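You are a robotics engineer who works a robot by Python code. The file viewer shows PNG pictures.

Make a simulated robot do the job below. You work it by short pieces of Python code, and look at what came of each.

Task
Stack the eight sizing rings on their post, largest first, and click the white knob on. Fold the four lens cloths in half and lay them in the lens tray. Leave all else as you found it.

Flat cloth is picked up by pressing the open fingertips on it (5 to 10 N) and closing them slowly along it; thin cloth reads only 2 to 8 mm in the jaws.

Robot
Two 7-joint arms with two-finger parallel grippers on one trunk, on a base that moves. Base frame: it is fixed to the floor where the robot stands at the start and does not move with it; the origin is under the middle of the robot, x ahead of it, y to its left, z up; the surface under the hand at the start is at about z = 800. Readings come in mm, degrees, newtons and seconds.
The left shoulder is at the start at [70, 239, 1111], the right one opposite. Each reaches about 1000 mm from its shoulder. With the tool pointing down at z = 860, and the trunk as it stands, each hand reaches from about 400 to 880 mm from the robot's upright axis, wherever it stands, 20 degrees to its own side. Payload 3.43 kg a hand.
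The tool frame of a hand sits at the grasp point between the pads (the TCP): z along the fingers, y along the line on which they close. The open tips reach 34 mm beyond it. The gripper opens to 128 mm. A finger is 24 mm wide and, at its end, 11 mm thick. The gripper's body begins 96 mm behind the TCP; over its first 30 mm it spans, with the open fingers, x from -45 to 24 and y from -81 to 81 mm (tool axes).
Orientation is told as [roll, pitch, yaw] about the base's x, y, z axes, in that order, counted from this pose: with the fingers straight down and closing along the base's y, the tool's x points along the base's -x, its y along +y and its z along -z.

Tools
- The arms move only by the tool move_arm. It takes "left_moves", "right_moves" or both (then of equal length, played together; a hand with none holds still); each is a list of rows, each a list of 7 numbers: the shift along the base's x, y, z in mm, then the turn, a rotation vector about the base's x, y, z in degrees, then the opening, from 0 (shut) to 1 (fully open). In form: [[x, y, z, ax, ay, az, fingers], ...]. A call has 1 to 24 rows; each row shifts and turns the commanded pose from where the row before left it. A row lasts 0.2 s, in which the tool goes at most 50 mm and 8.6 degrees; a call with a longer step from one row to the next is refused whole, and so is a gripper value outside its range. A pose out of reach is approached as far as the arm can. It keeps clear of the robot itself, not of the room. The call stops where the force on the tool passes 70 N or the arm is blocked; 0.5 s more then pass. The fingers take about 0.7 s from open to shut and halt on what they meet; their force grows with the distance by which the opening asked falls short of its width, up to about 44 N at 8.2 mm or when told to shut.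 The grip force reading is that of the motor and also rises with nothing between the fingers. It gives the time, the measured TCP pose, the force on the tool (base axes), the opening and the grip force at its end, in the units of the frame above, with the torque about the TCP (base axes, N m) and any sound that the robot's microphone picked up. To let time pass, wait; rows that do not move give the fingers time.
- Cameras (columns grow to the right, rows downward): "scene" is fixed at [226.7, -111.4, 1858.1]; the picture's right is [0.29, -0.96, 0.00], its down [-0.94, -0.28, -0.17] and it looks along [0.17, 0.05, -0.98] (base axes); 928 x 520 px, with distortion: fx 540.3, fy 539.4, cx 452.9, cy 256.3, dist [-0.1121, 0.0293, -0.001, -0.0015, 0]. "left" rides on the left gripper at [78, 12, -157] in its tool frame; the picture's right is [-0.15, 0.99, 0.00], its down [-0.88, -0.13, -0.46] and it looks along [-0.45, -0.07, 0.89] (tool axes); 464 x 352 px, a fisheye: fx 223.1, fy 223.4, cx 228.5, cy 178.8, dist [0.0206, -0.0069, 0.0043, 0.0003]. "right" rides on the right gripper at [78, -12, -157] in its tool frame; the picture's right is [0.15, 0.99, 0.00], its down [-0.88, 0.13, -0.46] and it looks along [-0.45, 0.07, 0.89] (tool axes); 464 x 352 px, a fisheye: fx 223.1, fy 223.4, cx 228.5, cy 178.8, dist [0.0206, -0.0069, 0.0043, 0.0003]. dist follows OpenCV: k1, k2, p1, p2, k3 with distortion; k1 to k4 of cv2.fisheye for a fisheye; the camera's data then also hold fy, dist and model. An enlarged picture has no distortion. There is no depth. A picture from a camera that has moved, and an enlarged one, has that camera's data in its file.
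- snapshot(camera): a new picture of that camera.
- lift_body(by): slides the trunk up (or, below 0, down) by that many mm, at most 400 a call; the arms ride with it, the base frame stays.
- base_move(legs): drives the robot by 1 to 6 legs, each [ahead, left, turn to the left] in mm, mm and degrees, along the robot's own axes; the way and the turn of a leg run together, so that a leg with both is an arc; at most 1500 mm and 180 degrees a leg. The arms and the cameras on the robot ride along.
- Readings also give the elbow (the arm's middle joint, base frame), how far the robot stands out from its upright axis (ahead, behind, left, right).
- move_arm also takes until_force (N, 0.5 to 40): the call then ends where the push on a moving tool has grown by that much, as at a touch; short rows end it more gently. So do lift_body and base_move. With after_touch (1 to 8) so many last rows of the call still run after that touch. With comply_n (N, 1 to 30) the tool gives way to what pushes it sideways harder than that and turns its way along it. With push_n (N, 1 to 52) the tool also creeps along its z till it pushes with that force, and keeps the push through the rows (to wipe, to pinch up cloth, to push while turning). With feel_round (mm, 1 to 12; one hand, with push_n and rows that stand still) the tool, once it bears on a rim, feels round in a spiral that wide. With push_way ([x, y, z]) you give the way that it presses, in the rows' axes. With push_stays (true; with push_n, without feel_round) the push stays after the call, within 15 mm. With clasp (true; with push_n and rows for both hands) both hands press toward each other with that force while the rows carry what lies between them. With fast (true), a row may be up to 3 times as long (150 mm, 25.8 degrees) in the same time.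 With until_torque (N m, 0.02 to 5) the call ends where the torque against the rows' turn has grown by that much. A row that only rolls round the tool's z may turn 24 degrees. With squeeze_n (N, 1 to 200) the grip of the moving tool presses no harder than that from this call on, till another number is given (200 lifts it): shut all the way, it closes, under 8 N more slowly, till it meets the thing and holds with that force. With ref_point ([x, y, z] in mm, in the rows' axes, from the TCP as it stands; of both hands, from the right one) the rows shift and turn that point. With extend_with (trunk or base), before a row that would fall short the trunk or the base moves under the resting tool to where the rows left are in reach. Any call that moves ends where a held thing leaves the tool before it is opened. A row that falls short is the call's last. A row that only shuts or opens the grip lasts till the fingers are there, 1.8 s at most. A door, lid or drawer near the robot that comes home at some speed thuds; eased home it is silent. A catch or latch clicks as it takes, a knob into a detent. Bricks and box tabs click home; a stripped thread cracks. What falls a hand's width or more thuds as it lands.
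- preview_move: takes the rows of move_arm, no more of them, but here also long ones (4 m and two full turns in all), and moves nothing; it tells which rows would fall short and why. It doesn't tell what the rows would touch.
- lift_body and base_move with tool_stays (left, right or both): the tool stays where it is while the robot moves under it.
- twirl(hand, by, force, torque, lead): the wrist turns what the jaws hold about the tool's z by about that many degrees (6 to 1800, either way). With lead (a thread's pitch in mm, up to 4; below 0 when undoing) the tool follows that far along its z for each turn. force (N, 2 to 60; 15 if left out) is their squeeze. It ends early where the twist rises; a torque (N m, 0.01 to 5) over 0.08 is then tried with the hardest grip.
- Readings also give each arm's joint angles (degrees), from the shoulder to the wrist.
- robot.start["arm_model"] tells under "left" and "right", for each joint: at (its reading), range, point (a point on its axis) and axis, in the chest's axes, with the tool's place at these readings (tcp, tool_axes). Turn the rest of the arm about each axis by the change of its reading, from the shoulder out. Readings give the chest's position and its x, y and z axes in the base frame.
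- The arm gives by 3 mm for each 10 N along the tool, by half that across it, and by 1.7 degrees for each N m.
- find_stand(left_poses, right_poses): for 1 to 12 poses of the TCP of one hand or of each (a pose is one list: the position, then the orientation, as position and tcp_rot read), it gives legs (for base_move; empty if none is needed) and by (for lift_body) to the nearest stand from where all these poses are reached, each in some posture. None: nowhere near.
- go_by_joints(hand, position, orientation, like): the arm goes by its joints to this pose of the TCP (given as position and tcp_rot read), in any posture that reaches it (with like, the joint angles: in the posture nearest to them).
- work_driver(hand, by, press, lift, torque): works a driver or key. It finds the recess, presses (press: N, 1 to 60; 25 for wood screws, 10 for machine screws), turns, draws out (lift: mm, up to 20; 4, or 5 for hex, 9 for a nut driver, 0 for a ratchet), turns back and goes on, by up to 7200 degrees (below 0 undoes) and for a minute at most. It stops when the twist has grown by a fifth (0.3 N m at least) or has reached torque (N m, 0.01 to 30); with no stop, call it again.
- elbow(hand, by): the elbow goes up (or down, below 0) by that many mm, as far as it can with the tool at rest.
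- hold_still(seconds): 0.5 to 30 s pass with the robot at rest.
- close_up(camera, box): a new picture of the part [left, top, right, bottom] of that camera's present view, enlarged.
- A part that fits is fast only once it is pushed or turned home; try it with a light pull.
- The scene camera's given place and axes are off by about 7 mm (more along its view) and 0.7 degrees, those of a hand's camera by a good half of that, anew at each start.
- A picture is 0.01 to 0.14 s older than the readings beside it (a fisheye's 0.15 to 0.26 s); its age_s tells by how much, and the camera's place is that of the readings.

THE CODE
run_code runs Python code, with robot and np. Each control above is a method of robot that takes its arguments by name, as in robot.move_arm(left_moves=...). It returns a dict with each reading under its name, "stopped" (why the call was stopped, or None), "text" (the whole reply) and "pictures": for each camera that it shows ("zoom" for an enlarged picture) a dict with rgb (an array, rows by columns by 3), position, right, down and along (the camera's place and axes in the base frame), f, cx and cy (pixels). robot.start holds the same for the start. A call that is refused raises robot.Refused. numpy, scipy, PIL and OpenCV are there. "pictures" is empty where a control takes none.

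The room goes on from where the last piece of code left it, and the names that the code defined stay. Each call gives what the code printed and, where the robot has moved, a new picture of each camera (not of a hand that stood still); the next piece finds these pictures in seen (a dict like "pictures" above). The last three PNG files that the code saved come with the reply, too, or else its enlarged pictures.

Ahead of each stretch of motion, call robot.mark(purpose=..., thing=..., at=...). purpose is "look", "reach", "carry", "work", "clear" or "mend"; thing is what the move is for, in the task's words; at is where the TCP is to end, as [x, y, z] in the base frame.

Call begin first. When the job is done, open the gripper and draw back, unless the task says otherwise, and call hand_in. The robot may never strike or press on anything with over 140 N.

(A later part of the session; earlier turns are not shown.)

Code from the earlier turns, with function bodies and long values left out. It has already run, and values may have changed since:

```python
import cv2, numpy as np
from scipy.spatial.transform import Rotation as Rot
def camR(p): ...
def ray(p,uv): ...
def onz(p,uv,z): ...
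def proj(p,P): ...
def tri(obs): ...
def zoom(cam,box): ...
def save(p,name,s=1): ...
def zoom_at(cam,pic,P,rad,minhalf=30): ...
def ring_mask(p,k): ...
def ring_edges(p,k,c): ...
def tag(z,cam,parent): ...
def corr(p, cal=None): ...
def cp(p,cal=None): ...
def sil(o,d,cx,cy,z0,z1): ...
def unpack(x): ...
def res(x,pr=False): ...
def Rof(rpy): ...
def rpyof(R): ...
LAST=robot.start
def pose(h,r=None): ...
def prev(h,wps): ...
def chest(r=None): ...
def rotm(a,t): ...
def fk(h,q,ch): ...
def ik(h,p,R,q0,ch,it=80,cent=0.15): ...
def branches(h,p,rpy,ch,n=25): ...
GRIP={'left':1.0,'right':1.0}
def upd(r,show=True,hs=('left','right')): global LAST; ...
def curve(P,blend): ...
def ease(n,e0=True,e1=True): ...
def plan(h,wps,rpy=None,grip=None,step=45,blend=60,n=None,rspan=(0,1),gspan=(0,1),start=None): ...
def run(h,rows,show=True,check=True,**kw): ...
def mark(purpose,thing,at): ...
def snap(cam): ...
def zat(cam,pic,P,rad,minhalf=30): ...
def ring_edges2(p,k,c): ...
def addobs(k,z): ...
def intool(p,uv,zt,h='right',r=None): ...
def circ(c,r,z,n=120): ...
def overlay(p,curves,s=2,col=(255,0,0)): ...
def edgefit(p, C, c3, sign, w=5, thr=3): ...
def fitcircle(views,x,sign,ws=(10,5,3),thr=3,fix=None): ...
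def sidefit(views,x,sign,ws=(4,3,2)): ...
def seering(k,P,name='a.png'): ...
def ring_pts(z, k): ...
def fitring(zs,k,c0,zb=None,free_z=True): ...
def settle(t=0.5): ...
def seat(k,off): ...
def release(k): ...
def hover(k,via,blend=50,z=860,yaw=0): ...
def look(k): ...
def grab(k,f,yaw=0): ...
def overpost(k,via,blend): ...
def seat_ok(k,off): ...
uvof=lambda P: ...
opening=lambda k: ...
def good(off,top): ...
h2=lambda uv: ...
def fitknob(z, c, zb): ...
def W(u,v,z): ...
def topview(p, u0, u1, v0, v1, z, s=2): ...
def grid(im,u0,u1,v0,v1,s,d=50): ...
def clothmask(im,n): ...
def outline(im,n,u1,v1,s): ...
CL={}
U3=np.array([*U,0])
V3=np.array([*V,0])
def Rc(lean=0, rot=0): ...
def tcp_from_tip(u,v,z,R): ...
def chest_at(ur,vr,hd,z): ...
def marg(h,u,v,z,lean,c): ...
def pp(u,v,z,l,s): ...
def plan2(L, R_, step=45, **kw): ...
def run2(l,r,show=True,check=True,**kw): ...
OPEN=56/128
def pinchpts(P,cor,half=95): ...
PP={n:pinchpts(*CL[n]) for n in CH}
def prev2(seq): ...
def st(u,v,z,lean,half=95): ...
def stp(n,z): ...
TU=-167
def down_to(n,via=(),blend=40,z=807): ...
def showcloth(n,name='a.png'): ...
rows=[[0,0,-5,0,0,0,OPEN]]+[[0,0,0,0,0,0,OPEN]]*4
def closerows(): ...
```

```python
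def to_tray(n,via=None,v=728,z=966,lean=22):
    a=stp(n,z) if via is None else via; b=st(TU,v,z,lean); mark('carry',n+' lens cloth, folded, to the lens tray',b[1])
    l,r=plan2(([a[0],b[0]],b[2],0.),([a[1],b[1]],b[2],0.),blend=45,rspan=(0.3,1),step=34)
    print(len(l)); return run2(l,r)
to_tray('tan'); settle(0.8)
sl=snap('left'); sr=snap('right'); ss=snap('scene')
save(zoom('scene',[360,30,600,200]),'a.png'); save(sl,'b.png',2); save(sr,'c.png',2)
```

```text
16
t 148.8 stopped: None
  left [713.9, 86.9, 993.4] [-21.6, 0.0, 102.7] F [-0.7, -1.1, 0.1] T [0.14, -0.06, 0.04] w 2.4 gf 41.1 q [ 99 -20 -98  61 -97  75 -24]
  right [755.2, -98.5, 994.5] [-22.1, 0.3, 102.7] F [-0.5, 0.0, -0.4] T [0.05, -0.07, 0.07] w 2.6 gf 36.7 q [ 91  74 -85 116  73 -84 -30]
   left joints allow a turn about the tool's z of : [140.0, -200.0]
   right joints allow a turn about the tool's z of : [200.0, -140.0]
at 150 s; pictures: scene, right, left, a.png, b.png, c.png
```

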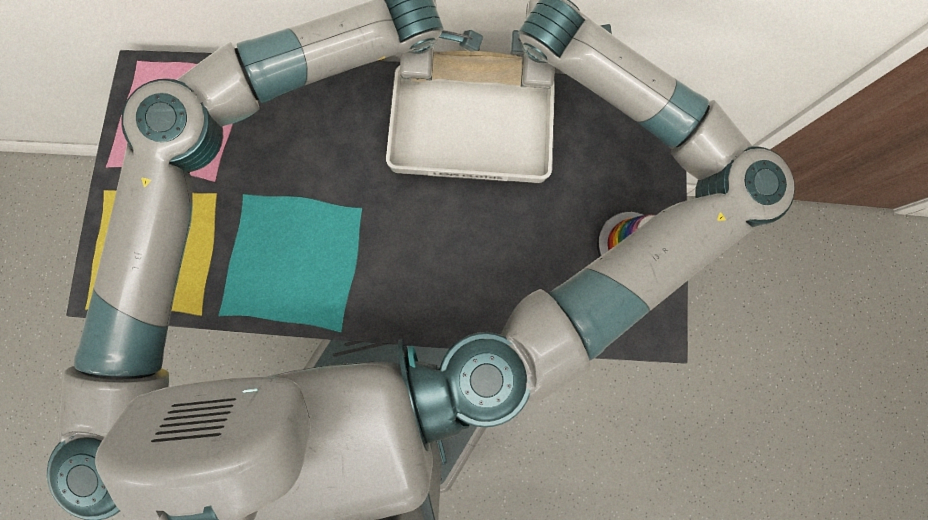

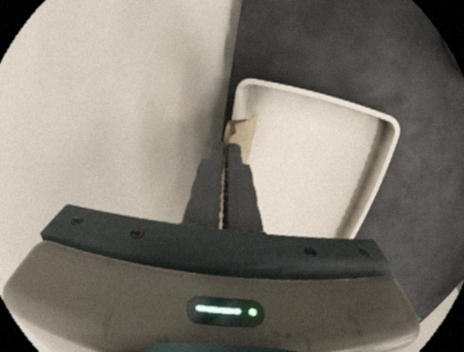

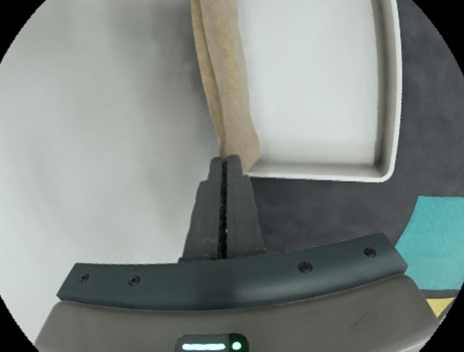

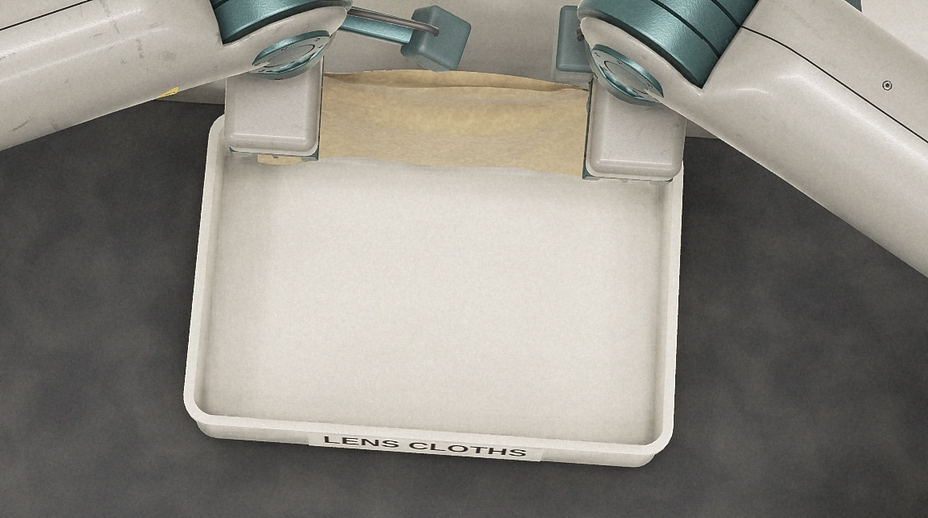

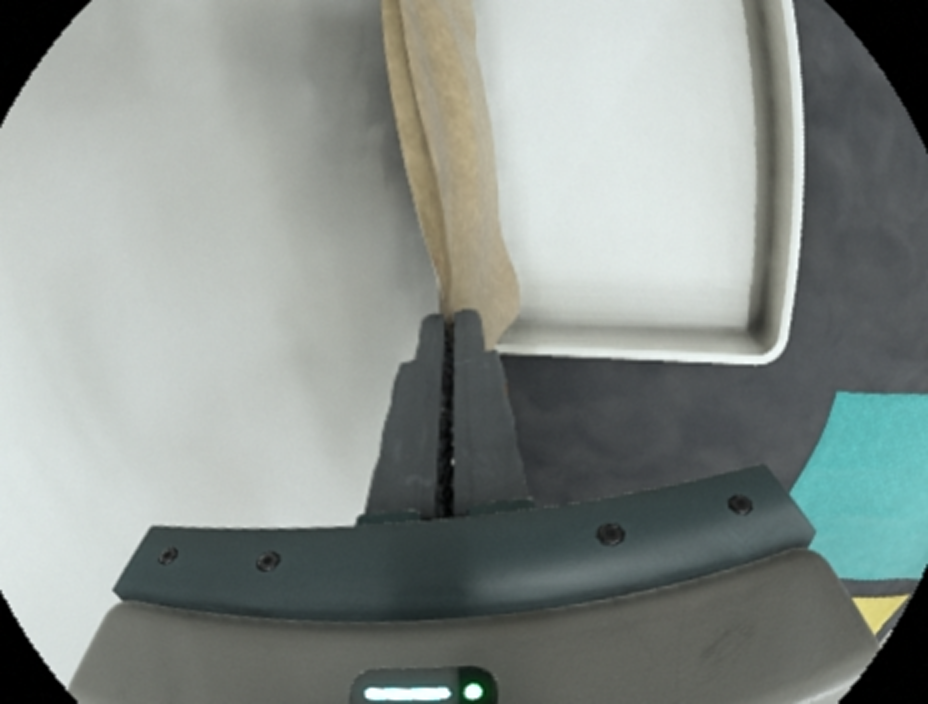

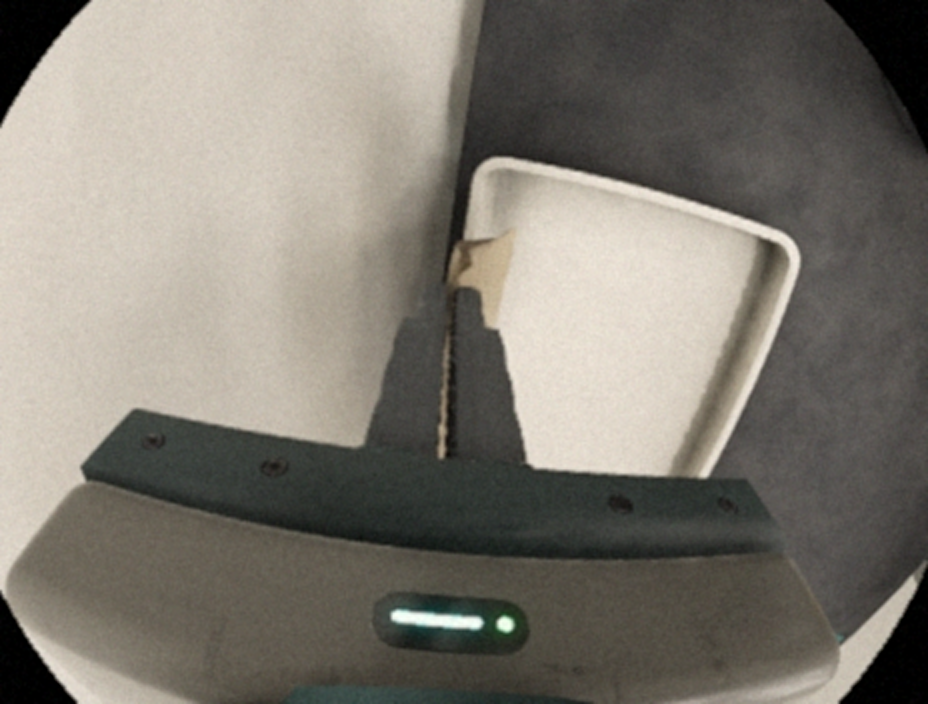

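```python
A1=tag(zoom('left',[170,60,290,190]),'left',sl); A2=tag(zoom('right',[200,100,280,180]),'right',sr); A3=tag(zoom('scene',[400,35,540,105]),'scene',ss)
save(A1,'a.png',2); save(A2,'b.png',2); save(A3,'c.png',1)
def uvz(P): P=np.atleast_2d(P); return np.c_[uvof(P),P[:,2]]
def onu(p,uv,u):
    q=cp(p); d=ray(q,uv); t=(u-q['position']@U3)/(d@U3); return uvz(q['position']+d*t[:,None])
def onv(p,uv,v):
    q=cp(p); d=ray(q,uv); t=(v-q['position']@V3)/(d@V3); return uvz(q['position']+d*t[:,None])
print(onu(sr,h2([(514,232),(460,242)]),TU-125)); print(onu(sl,h2([(493,350)]),TU+125))
```

```text
[[-292.    718.84  904.21]
 [-292.    729.02  959.11]]
[[-42.   730.4  913.09]]
at 150 s; pictures: a.png, b.png, c.png
```

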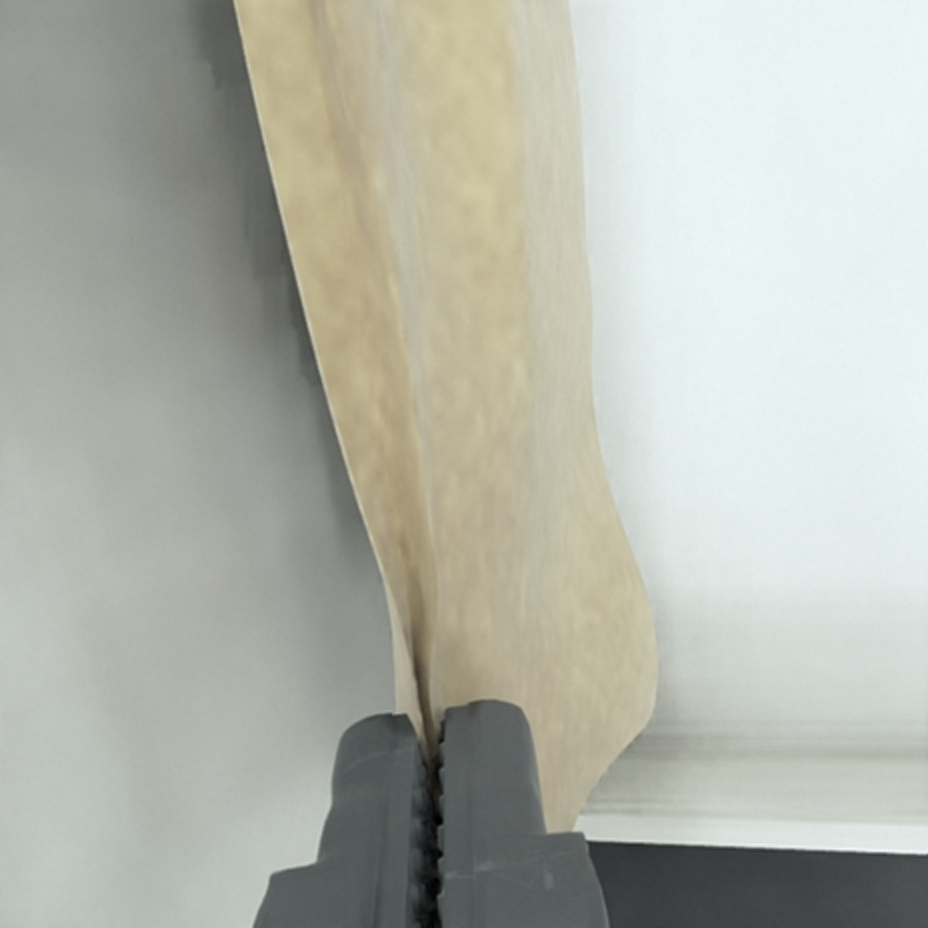

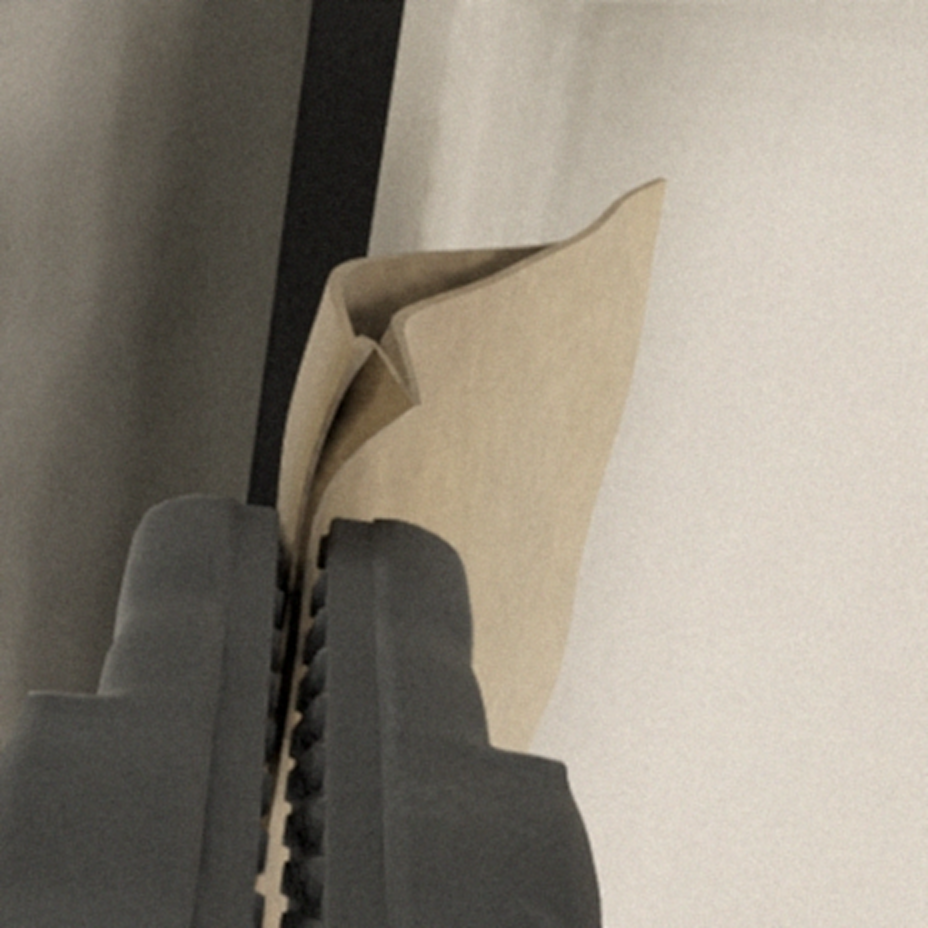

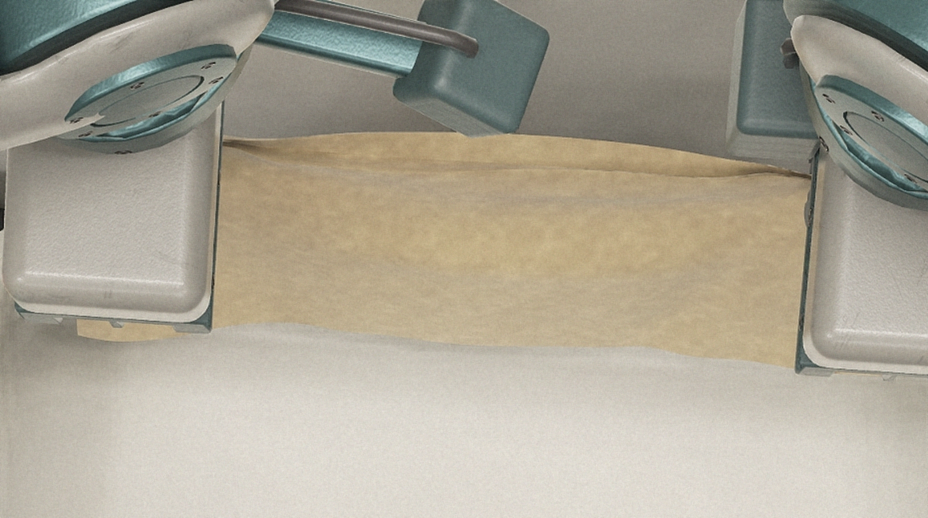

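```python
def lay(n,dz=0,dv=0):
    S=[st(TU,730+dv,913+dz,24),st(TU,706+dv,899+dz,26),st(TU,626+dv,826+dz,34),st(TU,616+dv,820+dz,35)]
    mark('carry',n+' lens cloth, lay it in the lens tray',S[-1][1])
    l,r=plan2(([s[0] for s in S],S[-1][2],0.),([s[1] for s in S],S[-1][2],0.),blend=12,step=16)
    print(len(l)); return run2(l,r)
def trayview(name='a.png',z=806):
    ss=snap('scene'); Z=tag(zoom('scene',[375,55,565,195]),'scene',ss); box=(-350,20,520,800)
    im=topview(Z,*box,z,2.5); save(grid(im,*box,2.5),name); return im
lay('tan'); settle()
sl=snap('left'); sr=snap('right'); trayview(); save(zoom('right',[150,90,290,200]),'b.png',2); save(sl,'c.png',2)
```

```text
14
t 153.1 stopped: None
  left [596.9, 60.6, 848.7] [-35.2, 0.0, 102.8] F [-0.2, -1.9, -1.0] T [0.27, -0.09, 0.17] w 2.4 gf 41.0 q [  92  -17 -114   95 -127   72   18]
  right [640.1, -124.9, 848.2] [-34.6, -0.3, 102.9] F [-0.4, 0.7, -0.1] T [-0.01, -0.08, -0.01] w 2.6 gf 37.0 q [ 70  82 -98 140  30 -71   0]
   left joints allow a turn about the tool's z of : [200.0, -190.0]
   right joints allow a turn about the tool's z of : [170.0, -170.0]
at 154 s; pictures: scene, right, left, a.png, b.png, c.png
```

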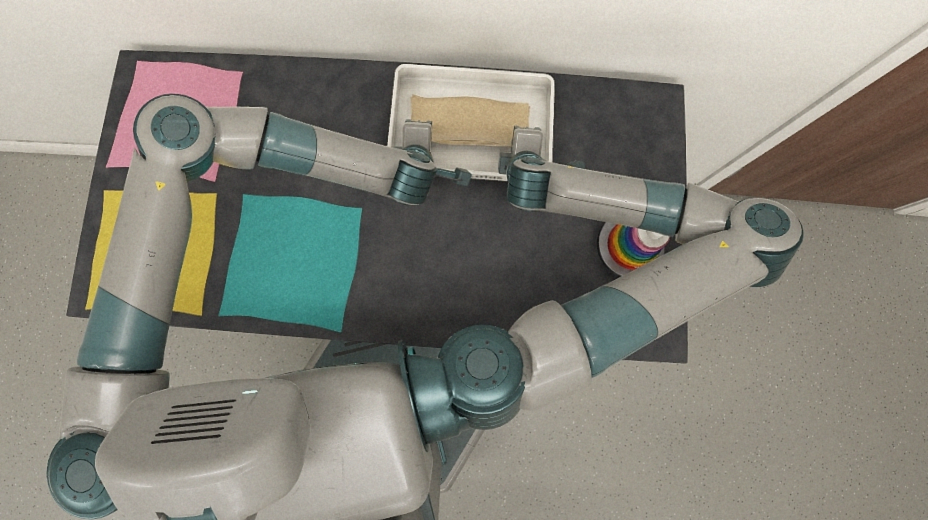

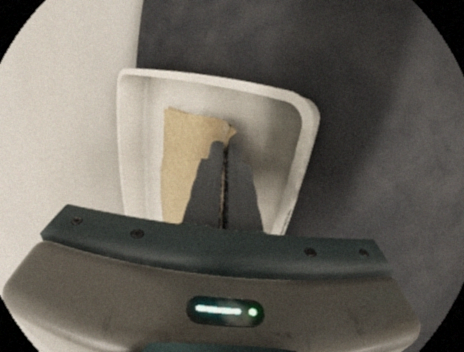

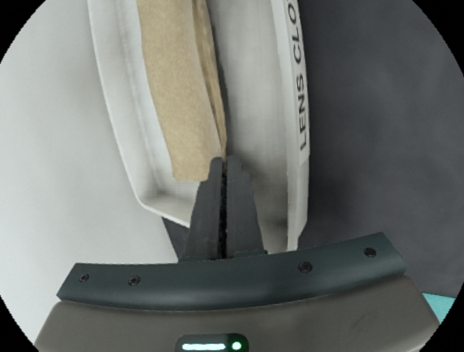

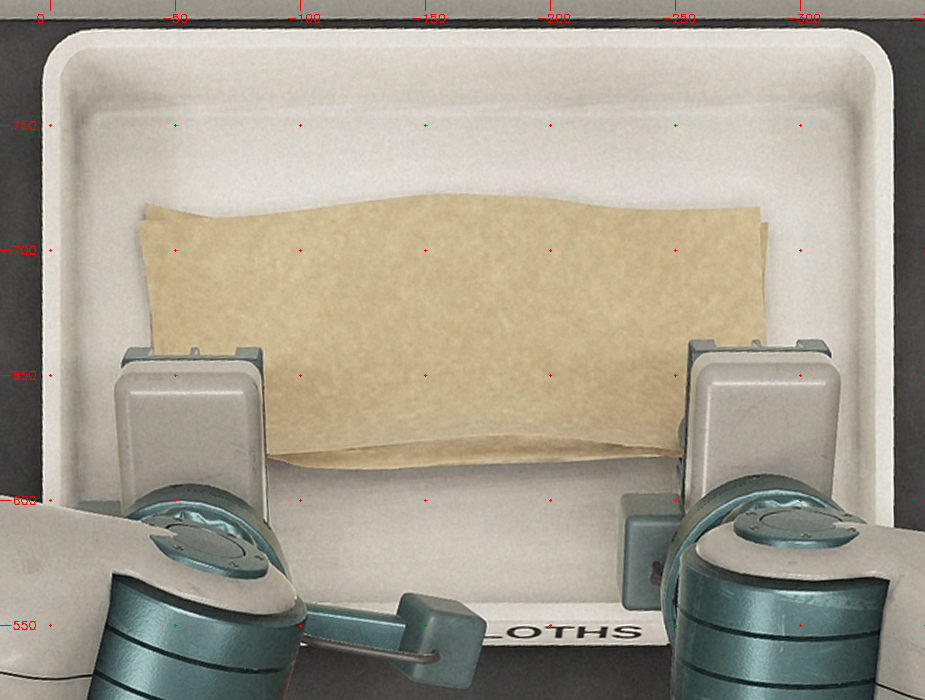

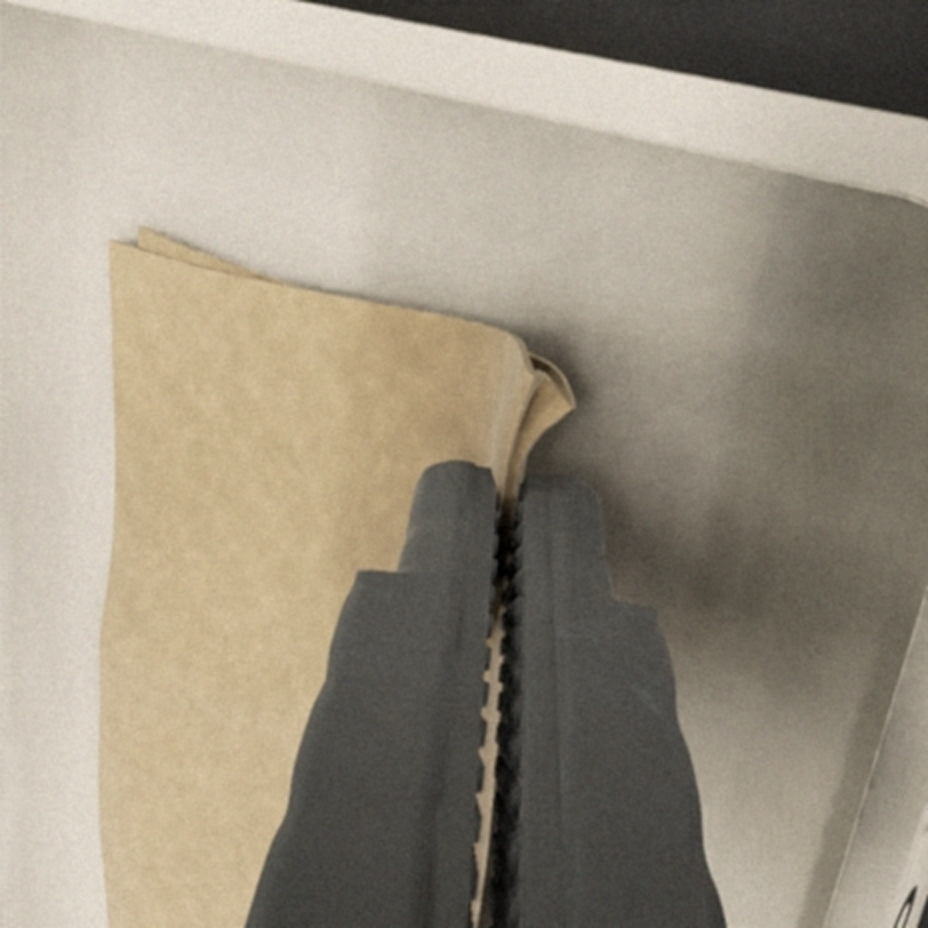

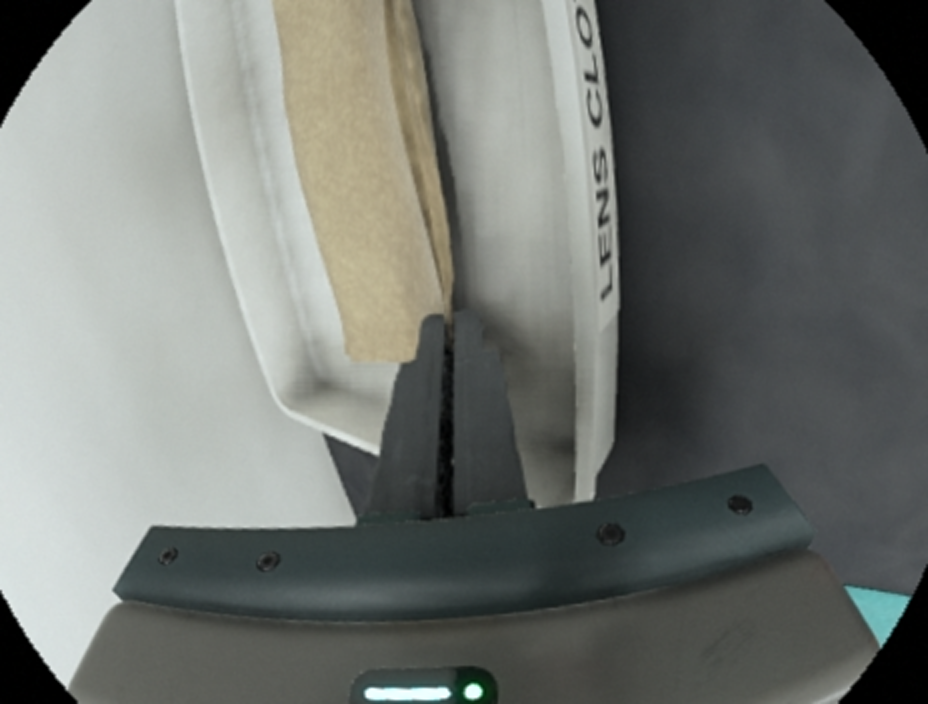

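```python
print(LAST['right_elbow'],LAST['left_elbow'])
def letgo(n):
    mark('clear',n+' lens cloth',pose('right')[0]+[0,0,40])
    rows=[[0,0,0,0,0,0,20/128]]; run2(rows,rows,show=False,check=False)
def lerp(a,b,t): return tuple(x+(y-x)*t for x,y in zip(a[:2],b[:2]))
def next_cloth(n,dz=0,dv=0,z=807):
    s1=st(TU,602+dv,850+dz,35); s2=st(TU+10,580+dv,900+dz,28); a=stp(n,z+75); b=stp(n,z); mark('reach',n+' lens cloth',b[1])
    l,r=plan2(([s1[0],s2[0],a[0],b[0]],b[2],OPEN),([s1[1],s2[1],a[1],b[1]],b[2],OPEN),blend=[15,35,50],rspan=(0.1,0.85),gspan=(0.3,0.7),step=40)
    print(len(l)); return run2(l,r)
letgo('tan'); settle()
trayview('b.png'); save(zoom('right',[150,90,290,200]),'c.png',2)
```

```text
[482.0, -477.0, 1146.0] [380.0, 328.0, 1184.0]
at 155 s; pictures: scene, right, left, b.png, c.png
```

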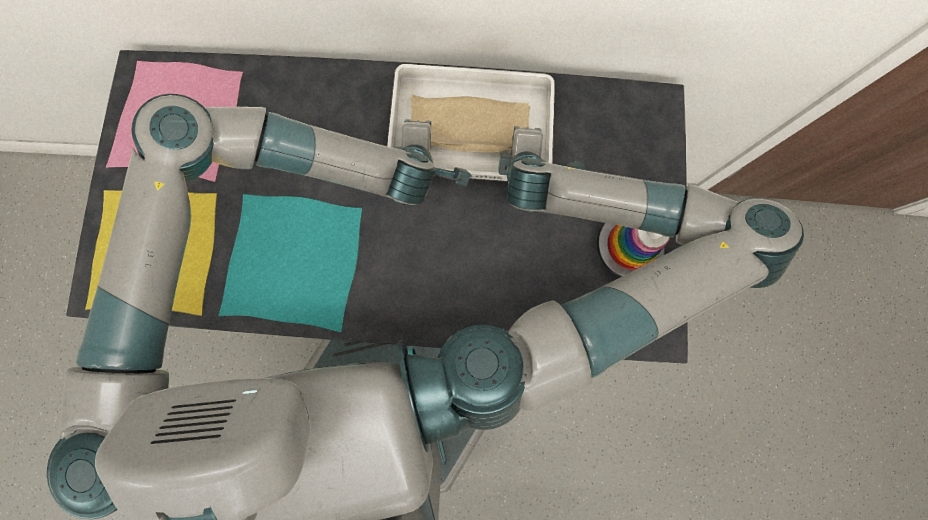

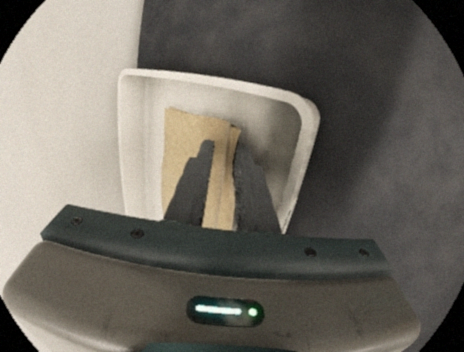

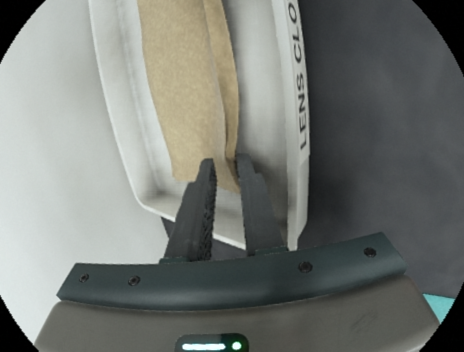

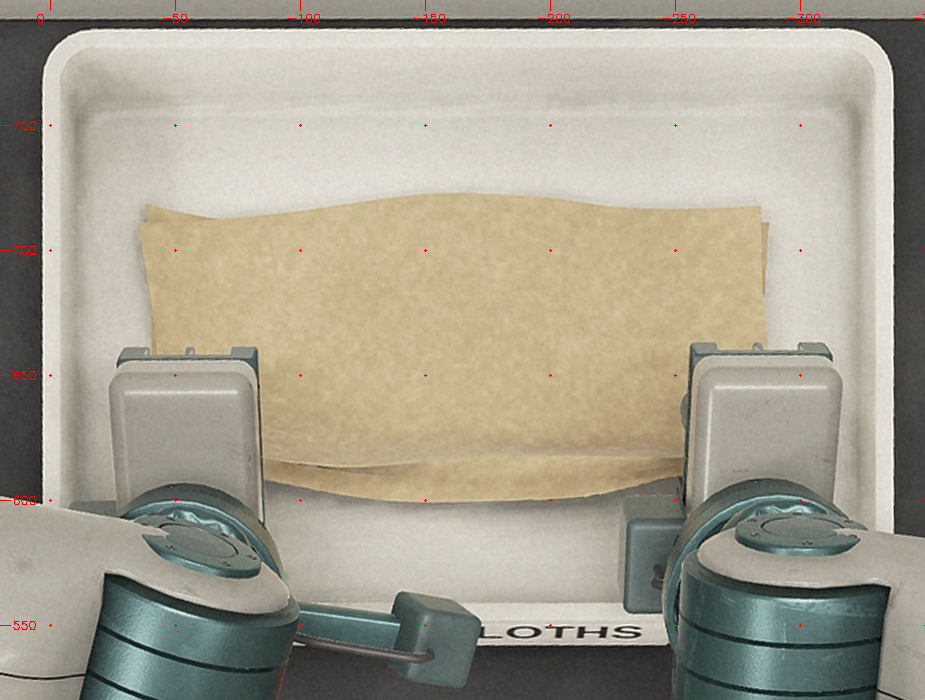

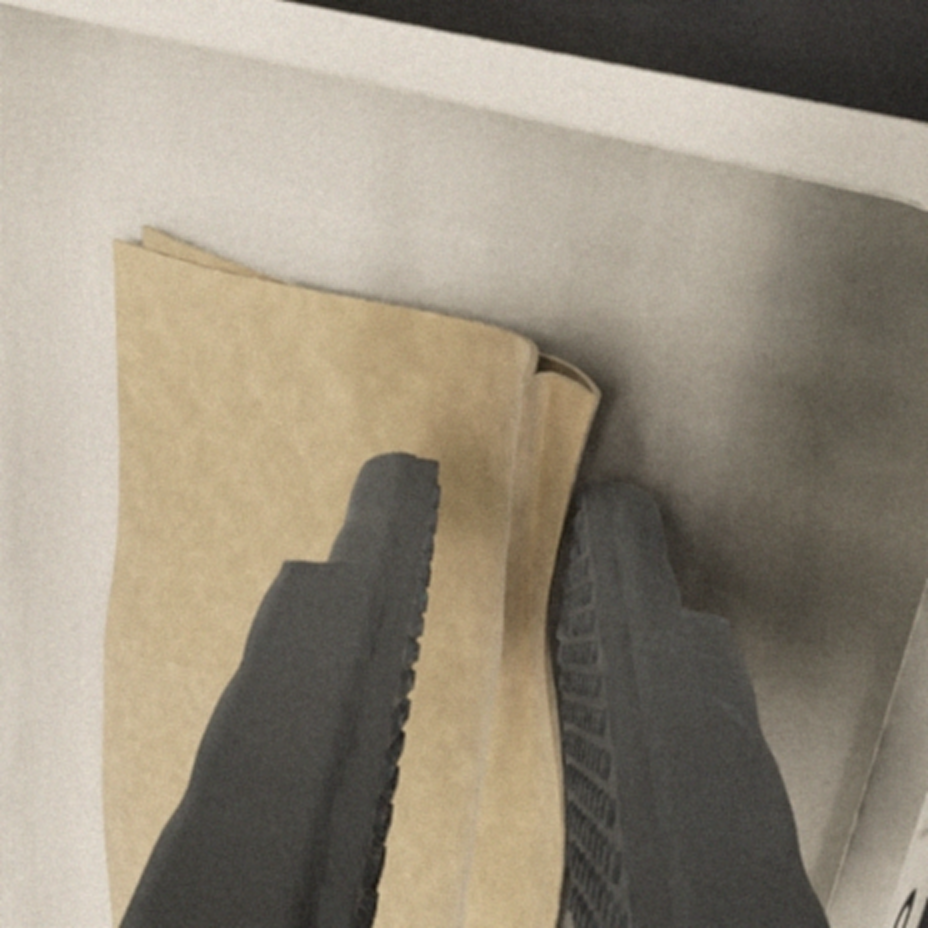

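```python
next_cloth('teal'); settle(); showcloth('teal'); trayview('b.png')
```

```text
15
Traceback (most recent call last):
  File "code63", line 2, in <module>
    next_cloth('teal'); settle(); showcloth('teal'); trayview('b.png')
    ~~~~~~~~~~^^^^^^^^
  File "code62", line 10, in next_cloth
    print(len(l)); return run2(l,r)
                          ~~~~^^^^^
  File "code53", line 9, in run2
    if 'short' in t: raise RuntimeError(t)
                     ^^^^^^^^^^^^^^^^^^^^^
RuntimeError: right hand would fall short: row 2, 3, 4, 5, 6, 7, 8, 9, 10, 11, 12, 13 (row 2: joint 4 at its end (1 is at the shoulder); short by 21.0 mm and 0.0 degrees; the last pose is in reach with the trunk moved by -50.0 mm; with extend_with the robot looks for a place from which the rows are in reach)
at 155 s; pictures: scene
```

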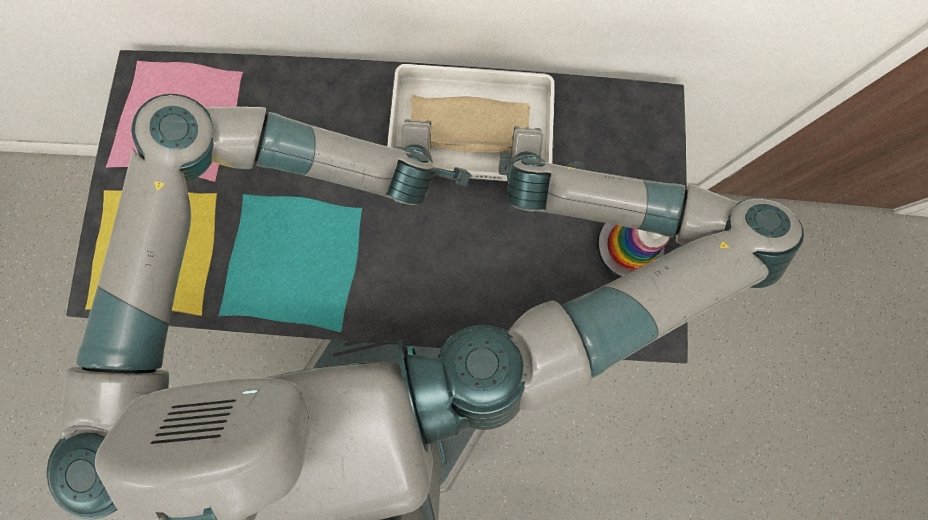

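```python
def state():
    (pl,Rl),(pr,Rr)=pose('left'),pose('right'); a=uvz(pl+34*Rl[:,2])[0]; b=uvz(pr+34*Rr[:,2])[0]; c=(a+b)/2; e=a-b
    lean=np.degrees(np.arcsin((Rl[:,2]@V3+Rr[:,2]@V3)/2))
    return np.array([*c,lean,-np.degrees(np.arctan2(e[1],e[0]))])
def pair(s,half=95):
    u,v,z,lean,rot=s; R=Rc(lean,rot); d=np.array([np.cos(np.radians(rot)),-np.sin(np.radians(rot))])*half
    return tcp_from_tip(u+d[0],v+d[1],z,R),tcp_from_tip(u-d[0],v-d[1],z,R),R
def cs(n,z): return [*PP[n][0].mean(0),z,0,PP[n][1]]
def planpair(wps,grip,blend,step=40,gspan=(0,1),s0=None):
    wt=np.array([1,1,1,2.5,2.5]); s0=state() if s0 is None else s0
    C,s=curve([s0*wt]+[np.array(w,float)*wt for w in wps],blend)
    for m in range(2,25):
        u=ease(m); S=np.array([np.interp(u*s[-1],s,C[:,i]) for i in range(5)]).T/wt; Q=[pair(x) for x in S]; out=[]
        for i,h in enumerate(('left','right')):
            p,R=pose(h); rows=[]; g0=GRIP[h]
            for k,q in enumerate(Q[1:]):
                f=np.clip((u[k+1]-gspan[0])/(gspan[1]-gspan[0]),0,1)
                rows.append([float(x) for x in (*(q[i]-p),*np.degrees(Rot.from_matrix(q[2]@R.T).as_rotvec()),g0+(grip-g0)*f)]); p,R=q[i],q[2]
            out.append(rows)
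        A=np.array(out[0]+out[1])
        if np.linalg.norm(A[:,:3],axis=1).max()<=step and np.linalg.norm(A[:,3:6],axis=1).max()<=8.3: break
    return out
print(state())
s=state()
l,r=planpair([[TU,s[1]-8,s[2]+28,30,0],[TU+15,610,890,16,0],[130,560,885,0,-2],cs('teal',865),cs('teal',807)],OPEN,[12,25,90,40],gspan=(0.25,0.6),step=44)
print(len(l),robot.preview_move(left_moves=l,right_moves=r)['text'])
```

```text
[-166.96  615.9   820.5    35.15    0.24]
18 every row is in reach
at 155 s; pictures: scene
```

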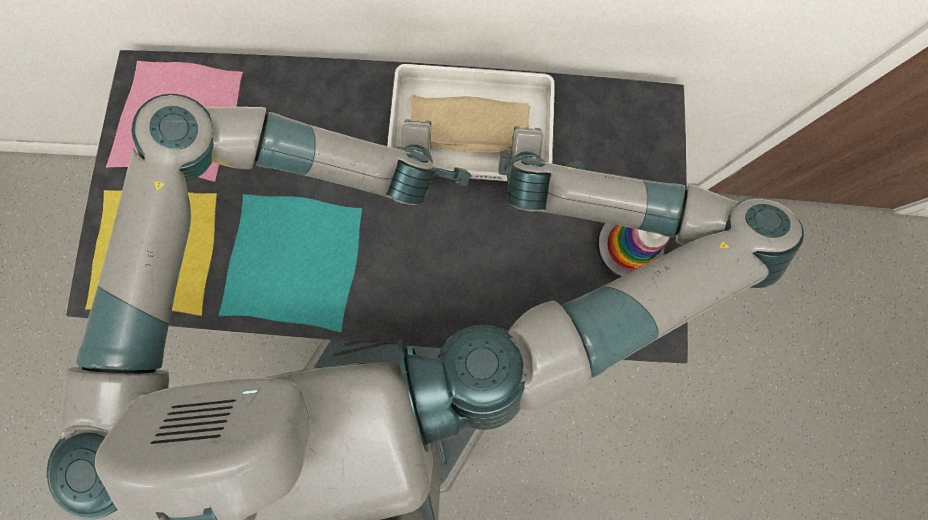

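```python
mark('reach','teal lens cloth',pair(cs('teal',807))[1])
run2(l,r); settle(); showcloth('teal'); trayview('b.png')
```

```text
t 160.1 stopped: None
  left [290.8, 334.6, 840.9] [-0.2, 0.1, 99.0] F [-0.2, -0.2, -0.1] T [0.04, -0.04, 0.0] w 56.4 gf 0.0 q [  91   35 -112  137 -106   75   -7]
  right [320.5, 147.2, 840.6] [0.0, 0.1, 99.3] F [0.0, -0.3, 0.0] T [0.07, 0.0, 0.01] w 55.7 gf 0.1 q [ 76  18 -97 139  72 -93  52]
   left joints allow a turn about the tool's z of : [170.0, -190.0]
   right joints allow a turn about the tool's z of : [120.0, -260.0]
at 161 s; pictures: scene, right, left, a.png, b.png
```

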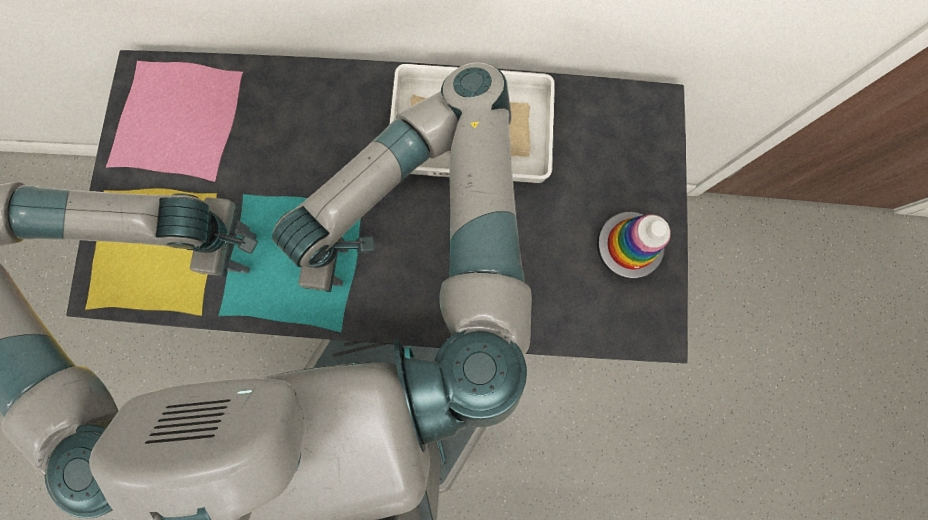

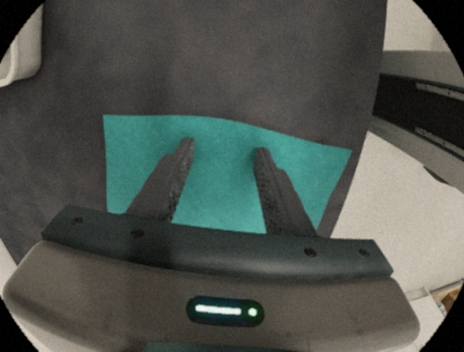

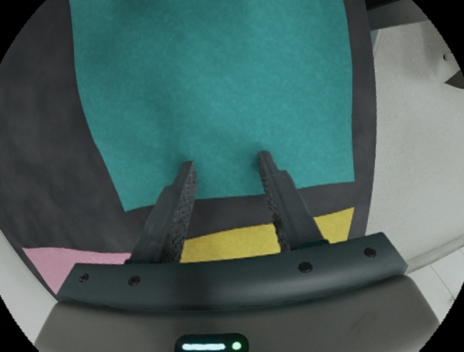

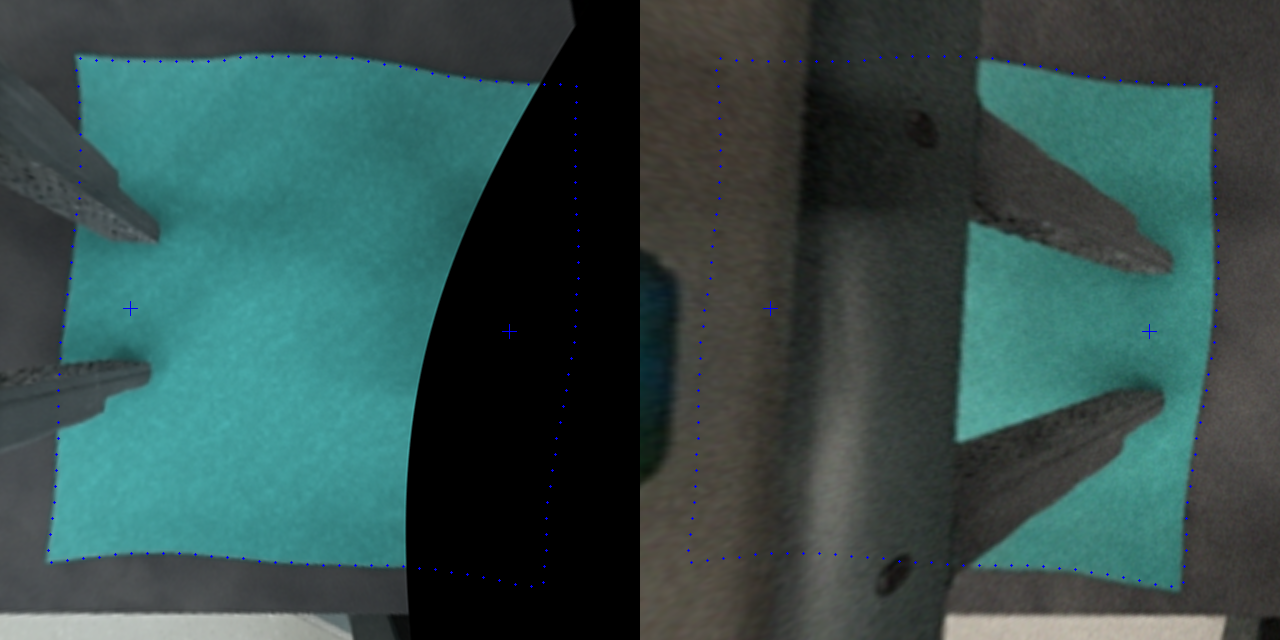

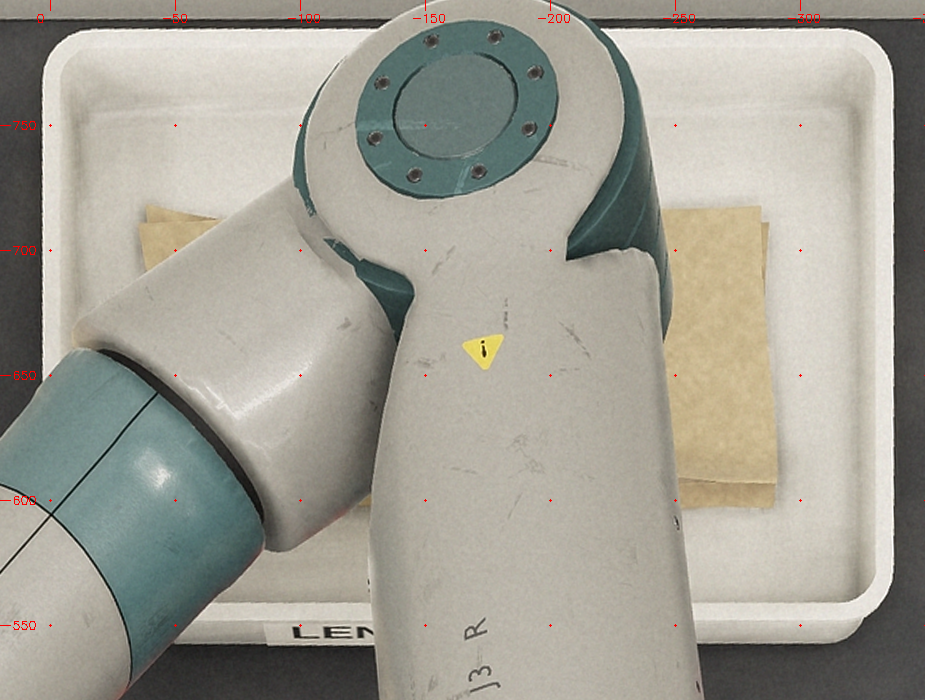

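```python
ss=snap('scene'); ZC3=tag(zoom('scene',[70,45,390,345]),'scene',ss); b3=topview(ZC3,0,650,190,820,801,1.5)
CL['pink']=outline(b3,'pink',650,820,1.5)[:2]; q_=pinchpts(*CL['pink']); PP['pink']=(q_[0]+[-2,2.5],q_[1]); print(CL['pink'][1],PP['pink'])
def pinch(n):
    mark('work',n+' lens cloth, pinch up its middle line',pose('right')[0]-[0,0,6])
    rows=[[0,0,-5,0,0,0,OPEN]]+[[0,0,0,0,0,0,OPEN]]*3
    r=run2(rows,rows,push_n=7,check=False)
    assert 4<r['left_force'][2]<12 and 4<r['right_force'][2]<12
    return run2(closerows(),closerows(),push_n=7,check=False)
pinch('teal'); showcloth('teal')
```

```text
[[583.33 770.  ]
 [334.67 752.  ]
 [354.67 501.33]
 [603.33 520.67]] (array([[557.48, 647.13],
       [368.07, 632.16]]), np.float64(-4.521108384853781))
t 161.6 stopped: None
  left [290.6, 334.4, 835.4] [0.0, 0.1, 99.0] F [-2.1, -0.6, 9.9] T [-0.08, 0.1, 0.04] w 56.4 gf 0.0 q [  90   35 -112  136 -106   75   -8]
  right [319.9, 147.2, 835.3] [0.0, 0.2, 99.3] F [2.4, -0.4, 9.5] T [-0.09, 0.07, 0.02] w 55.7 gf 0.1 q [ 75  18 -98 139  71 -93  52]
   left_mean force : [-1.02, -0.19, 8.65]
   right_mean force : [1.89, 0.29, 9.2]
   left joints allow a turn about the tool's z of : [170.0, -190.0]
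   right joints allow a turn about the tool's z of : [130.0, -260.0]
t 164.9 stopped: stopped in row 7 (left hand): the held thing left the tool; the commanded pose is now the measured one
  left [291.4, 335.0, 835.7] [-0.1, 0.2, 98.9] F [0.1, -1.3, 0.9] T [0.03, -0.04, 0.02] w 6.2 gf 1.0 q [  90   35 -112  136 -106   75   -8]
  right [319.8, 147.7, 835.6] [0.1, 0.0, 99.0] F [0.0, -0.1, 0.3] T [0.09, 0.02, -0.01] w 6.7 gf 0.0 q [ 75  18 -98 139  71 -93  52]
   left_mean force : [0.44, -0.83, 6.74]
   right_mean force : [0.45, 0.26, 6.79]
   left joints allow a turn about the tool's z of : [170.0, -190.0]
   right joints allow a turn about the tool's z of : [130.0, -260.0]
   stopped in row 7 (left hand) : the held thing left the tool; the commanded pose is now the measured one
at 165 s; pictures: scene, right, left, a.png
```

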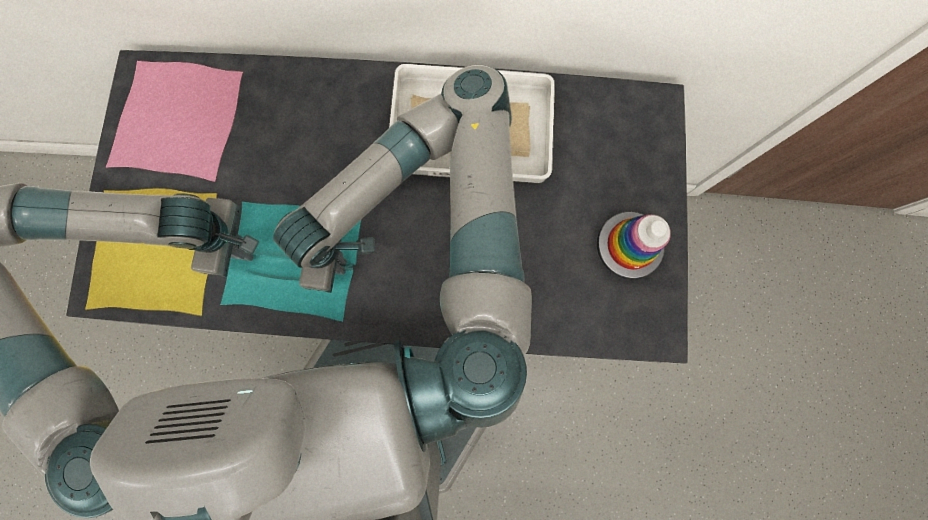

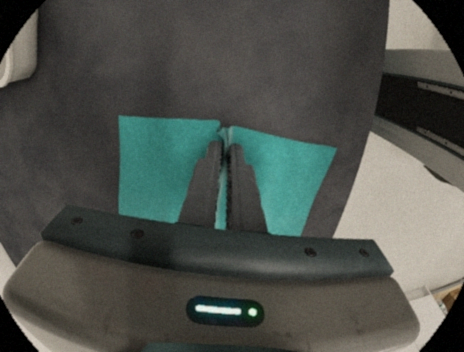

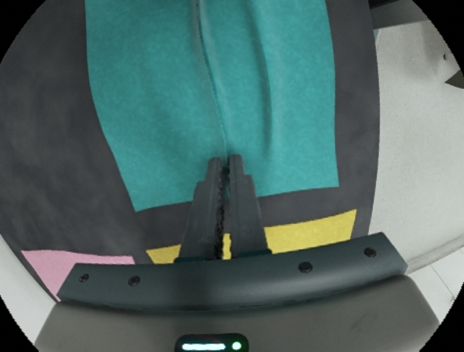

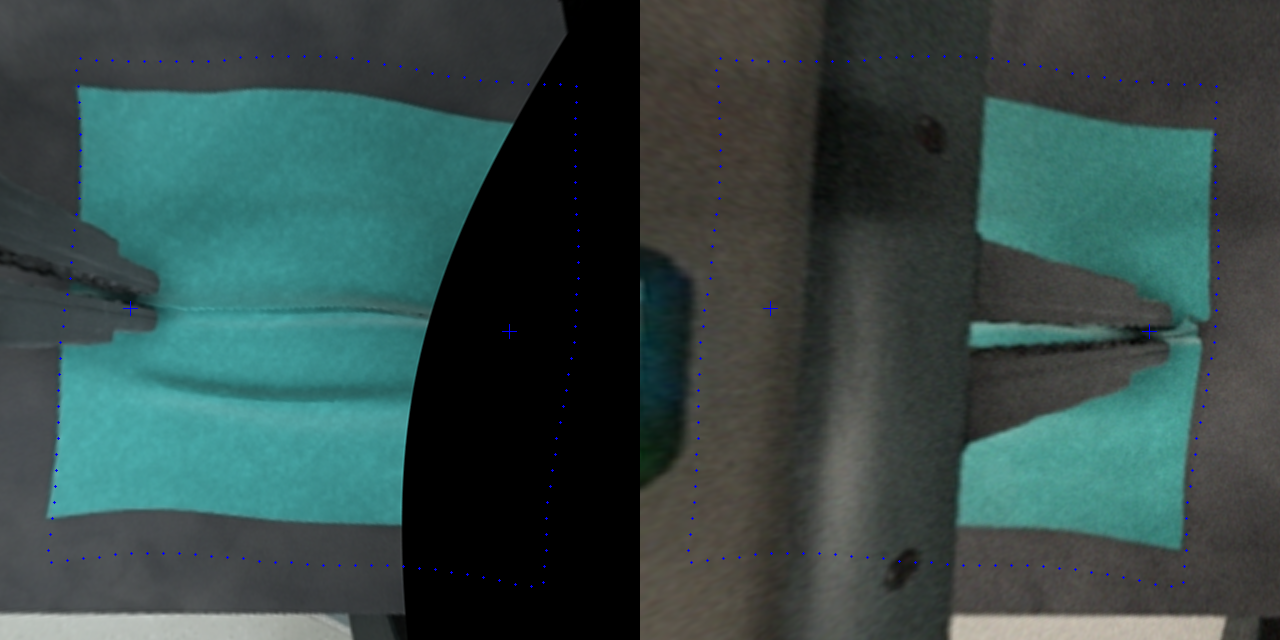

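```python
save(zoom('left',[195,115,260,190]),'a.png',2); save(zoom('right',[195,105,260,180]),'b.png',2)
```

```text
at 165 s; pictures: a.png, b.png
```

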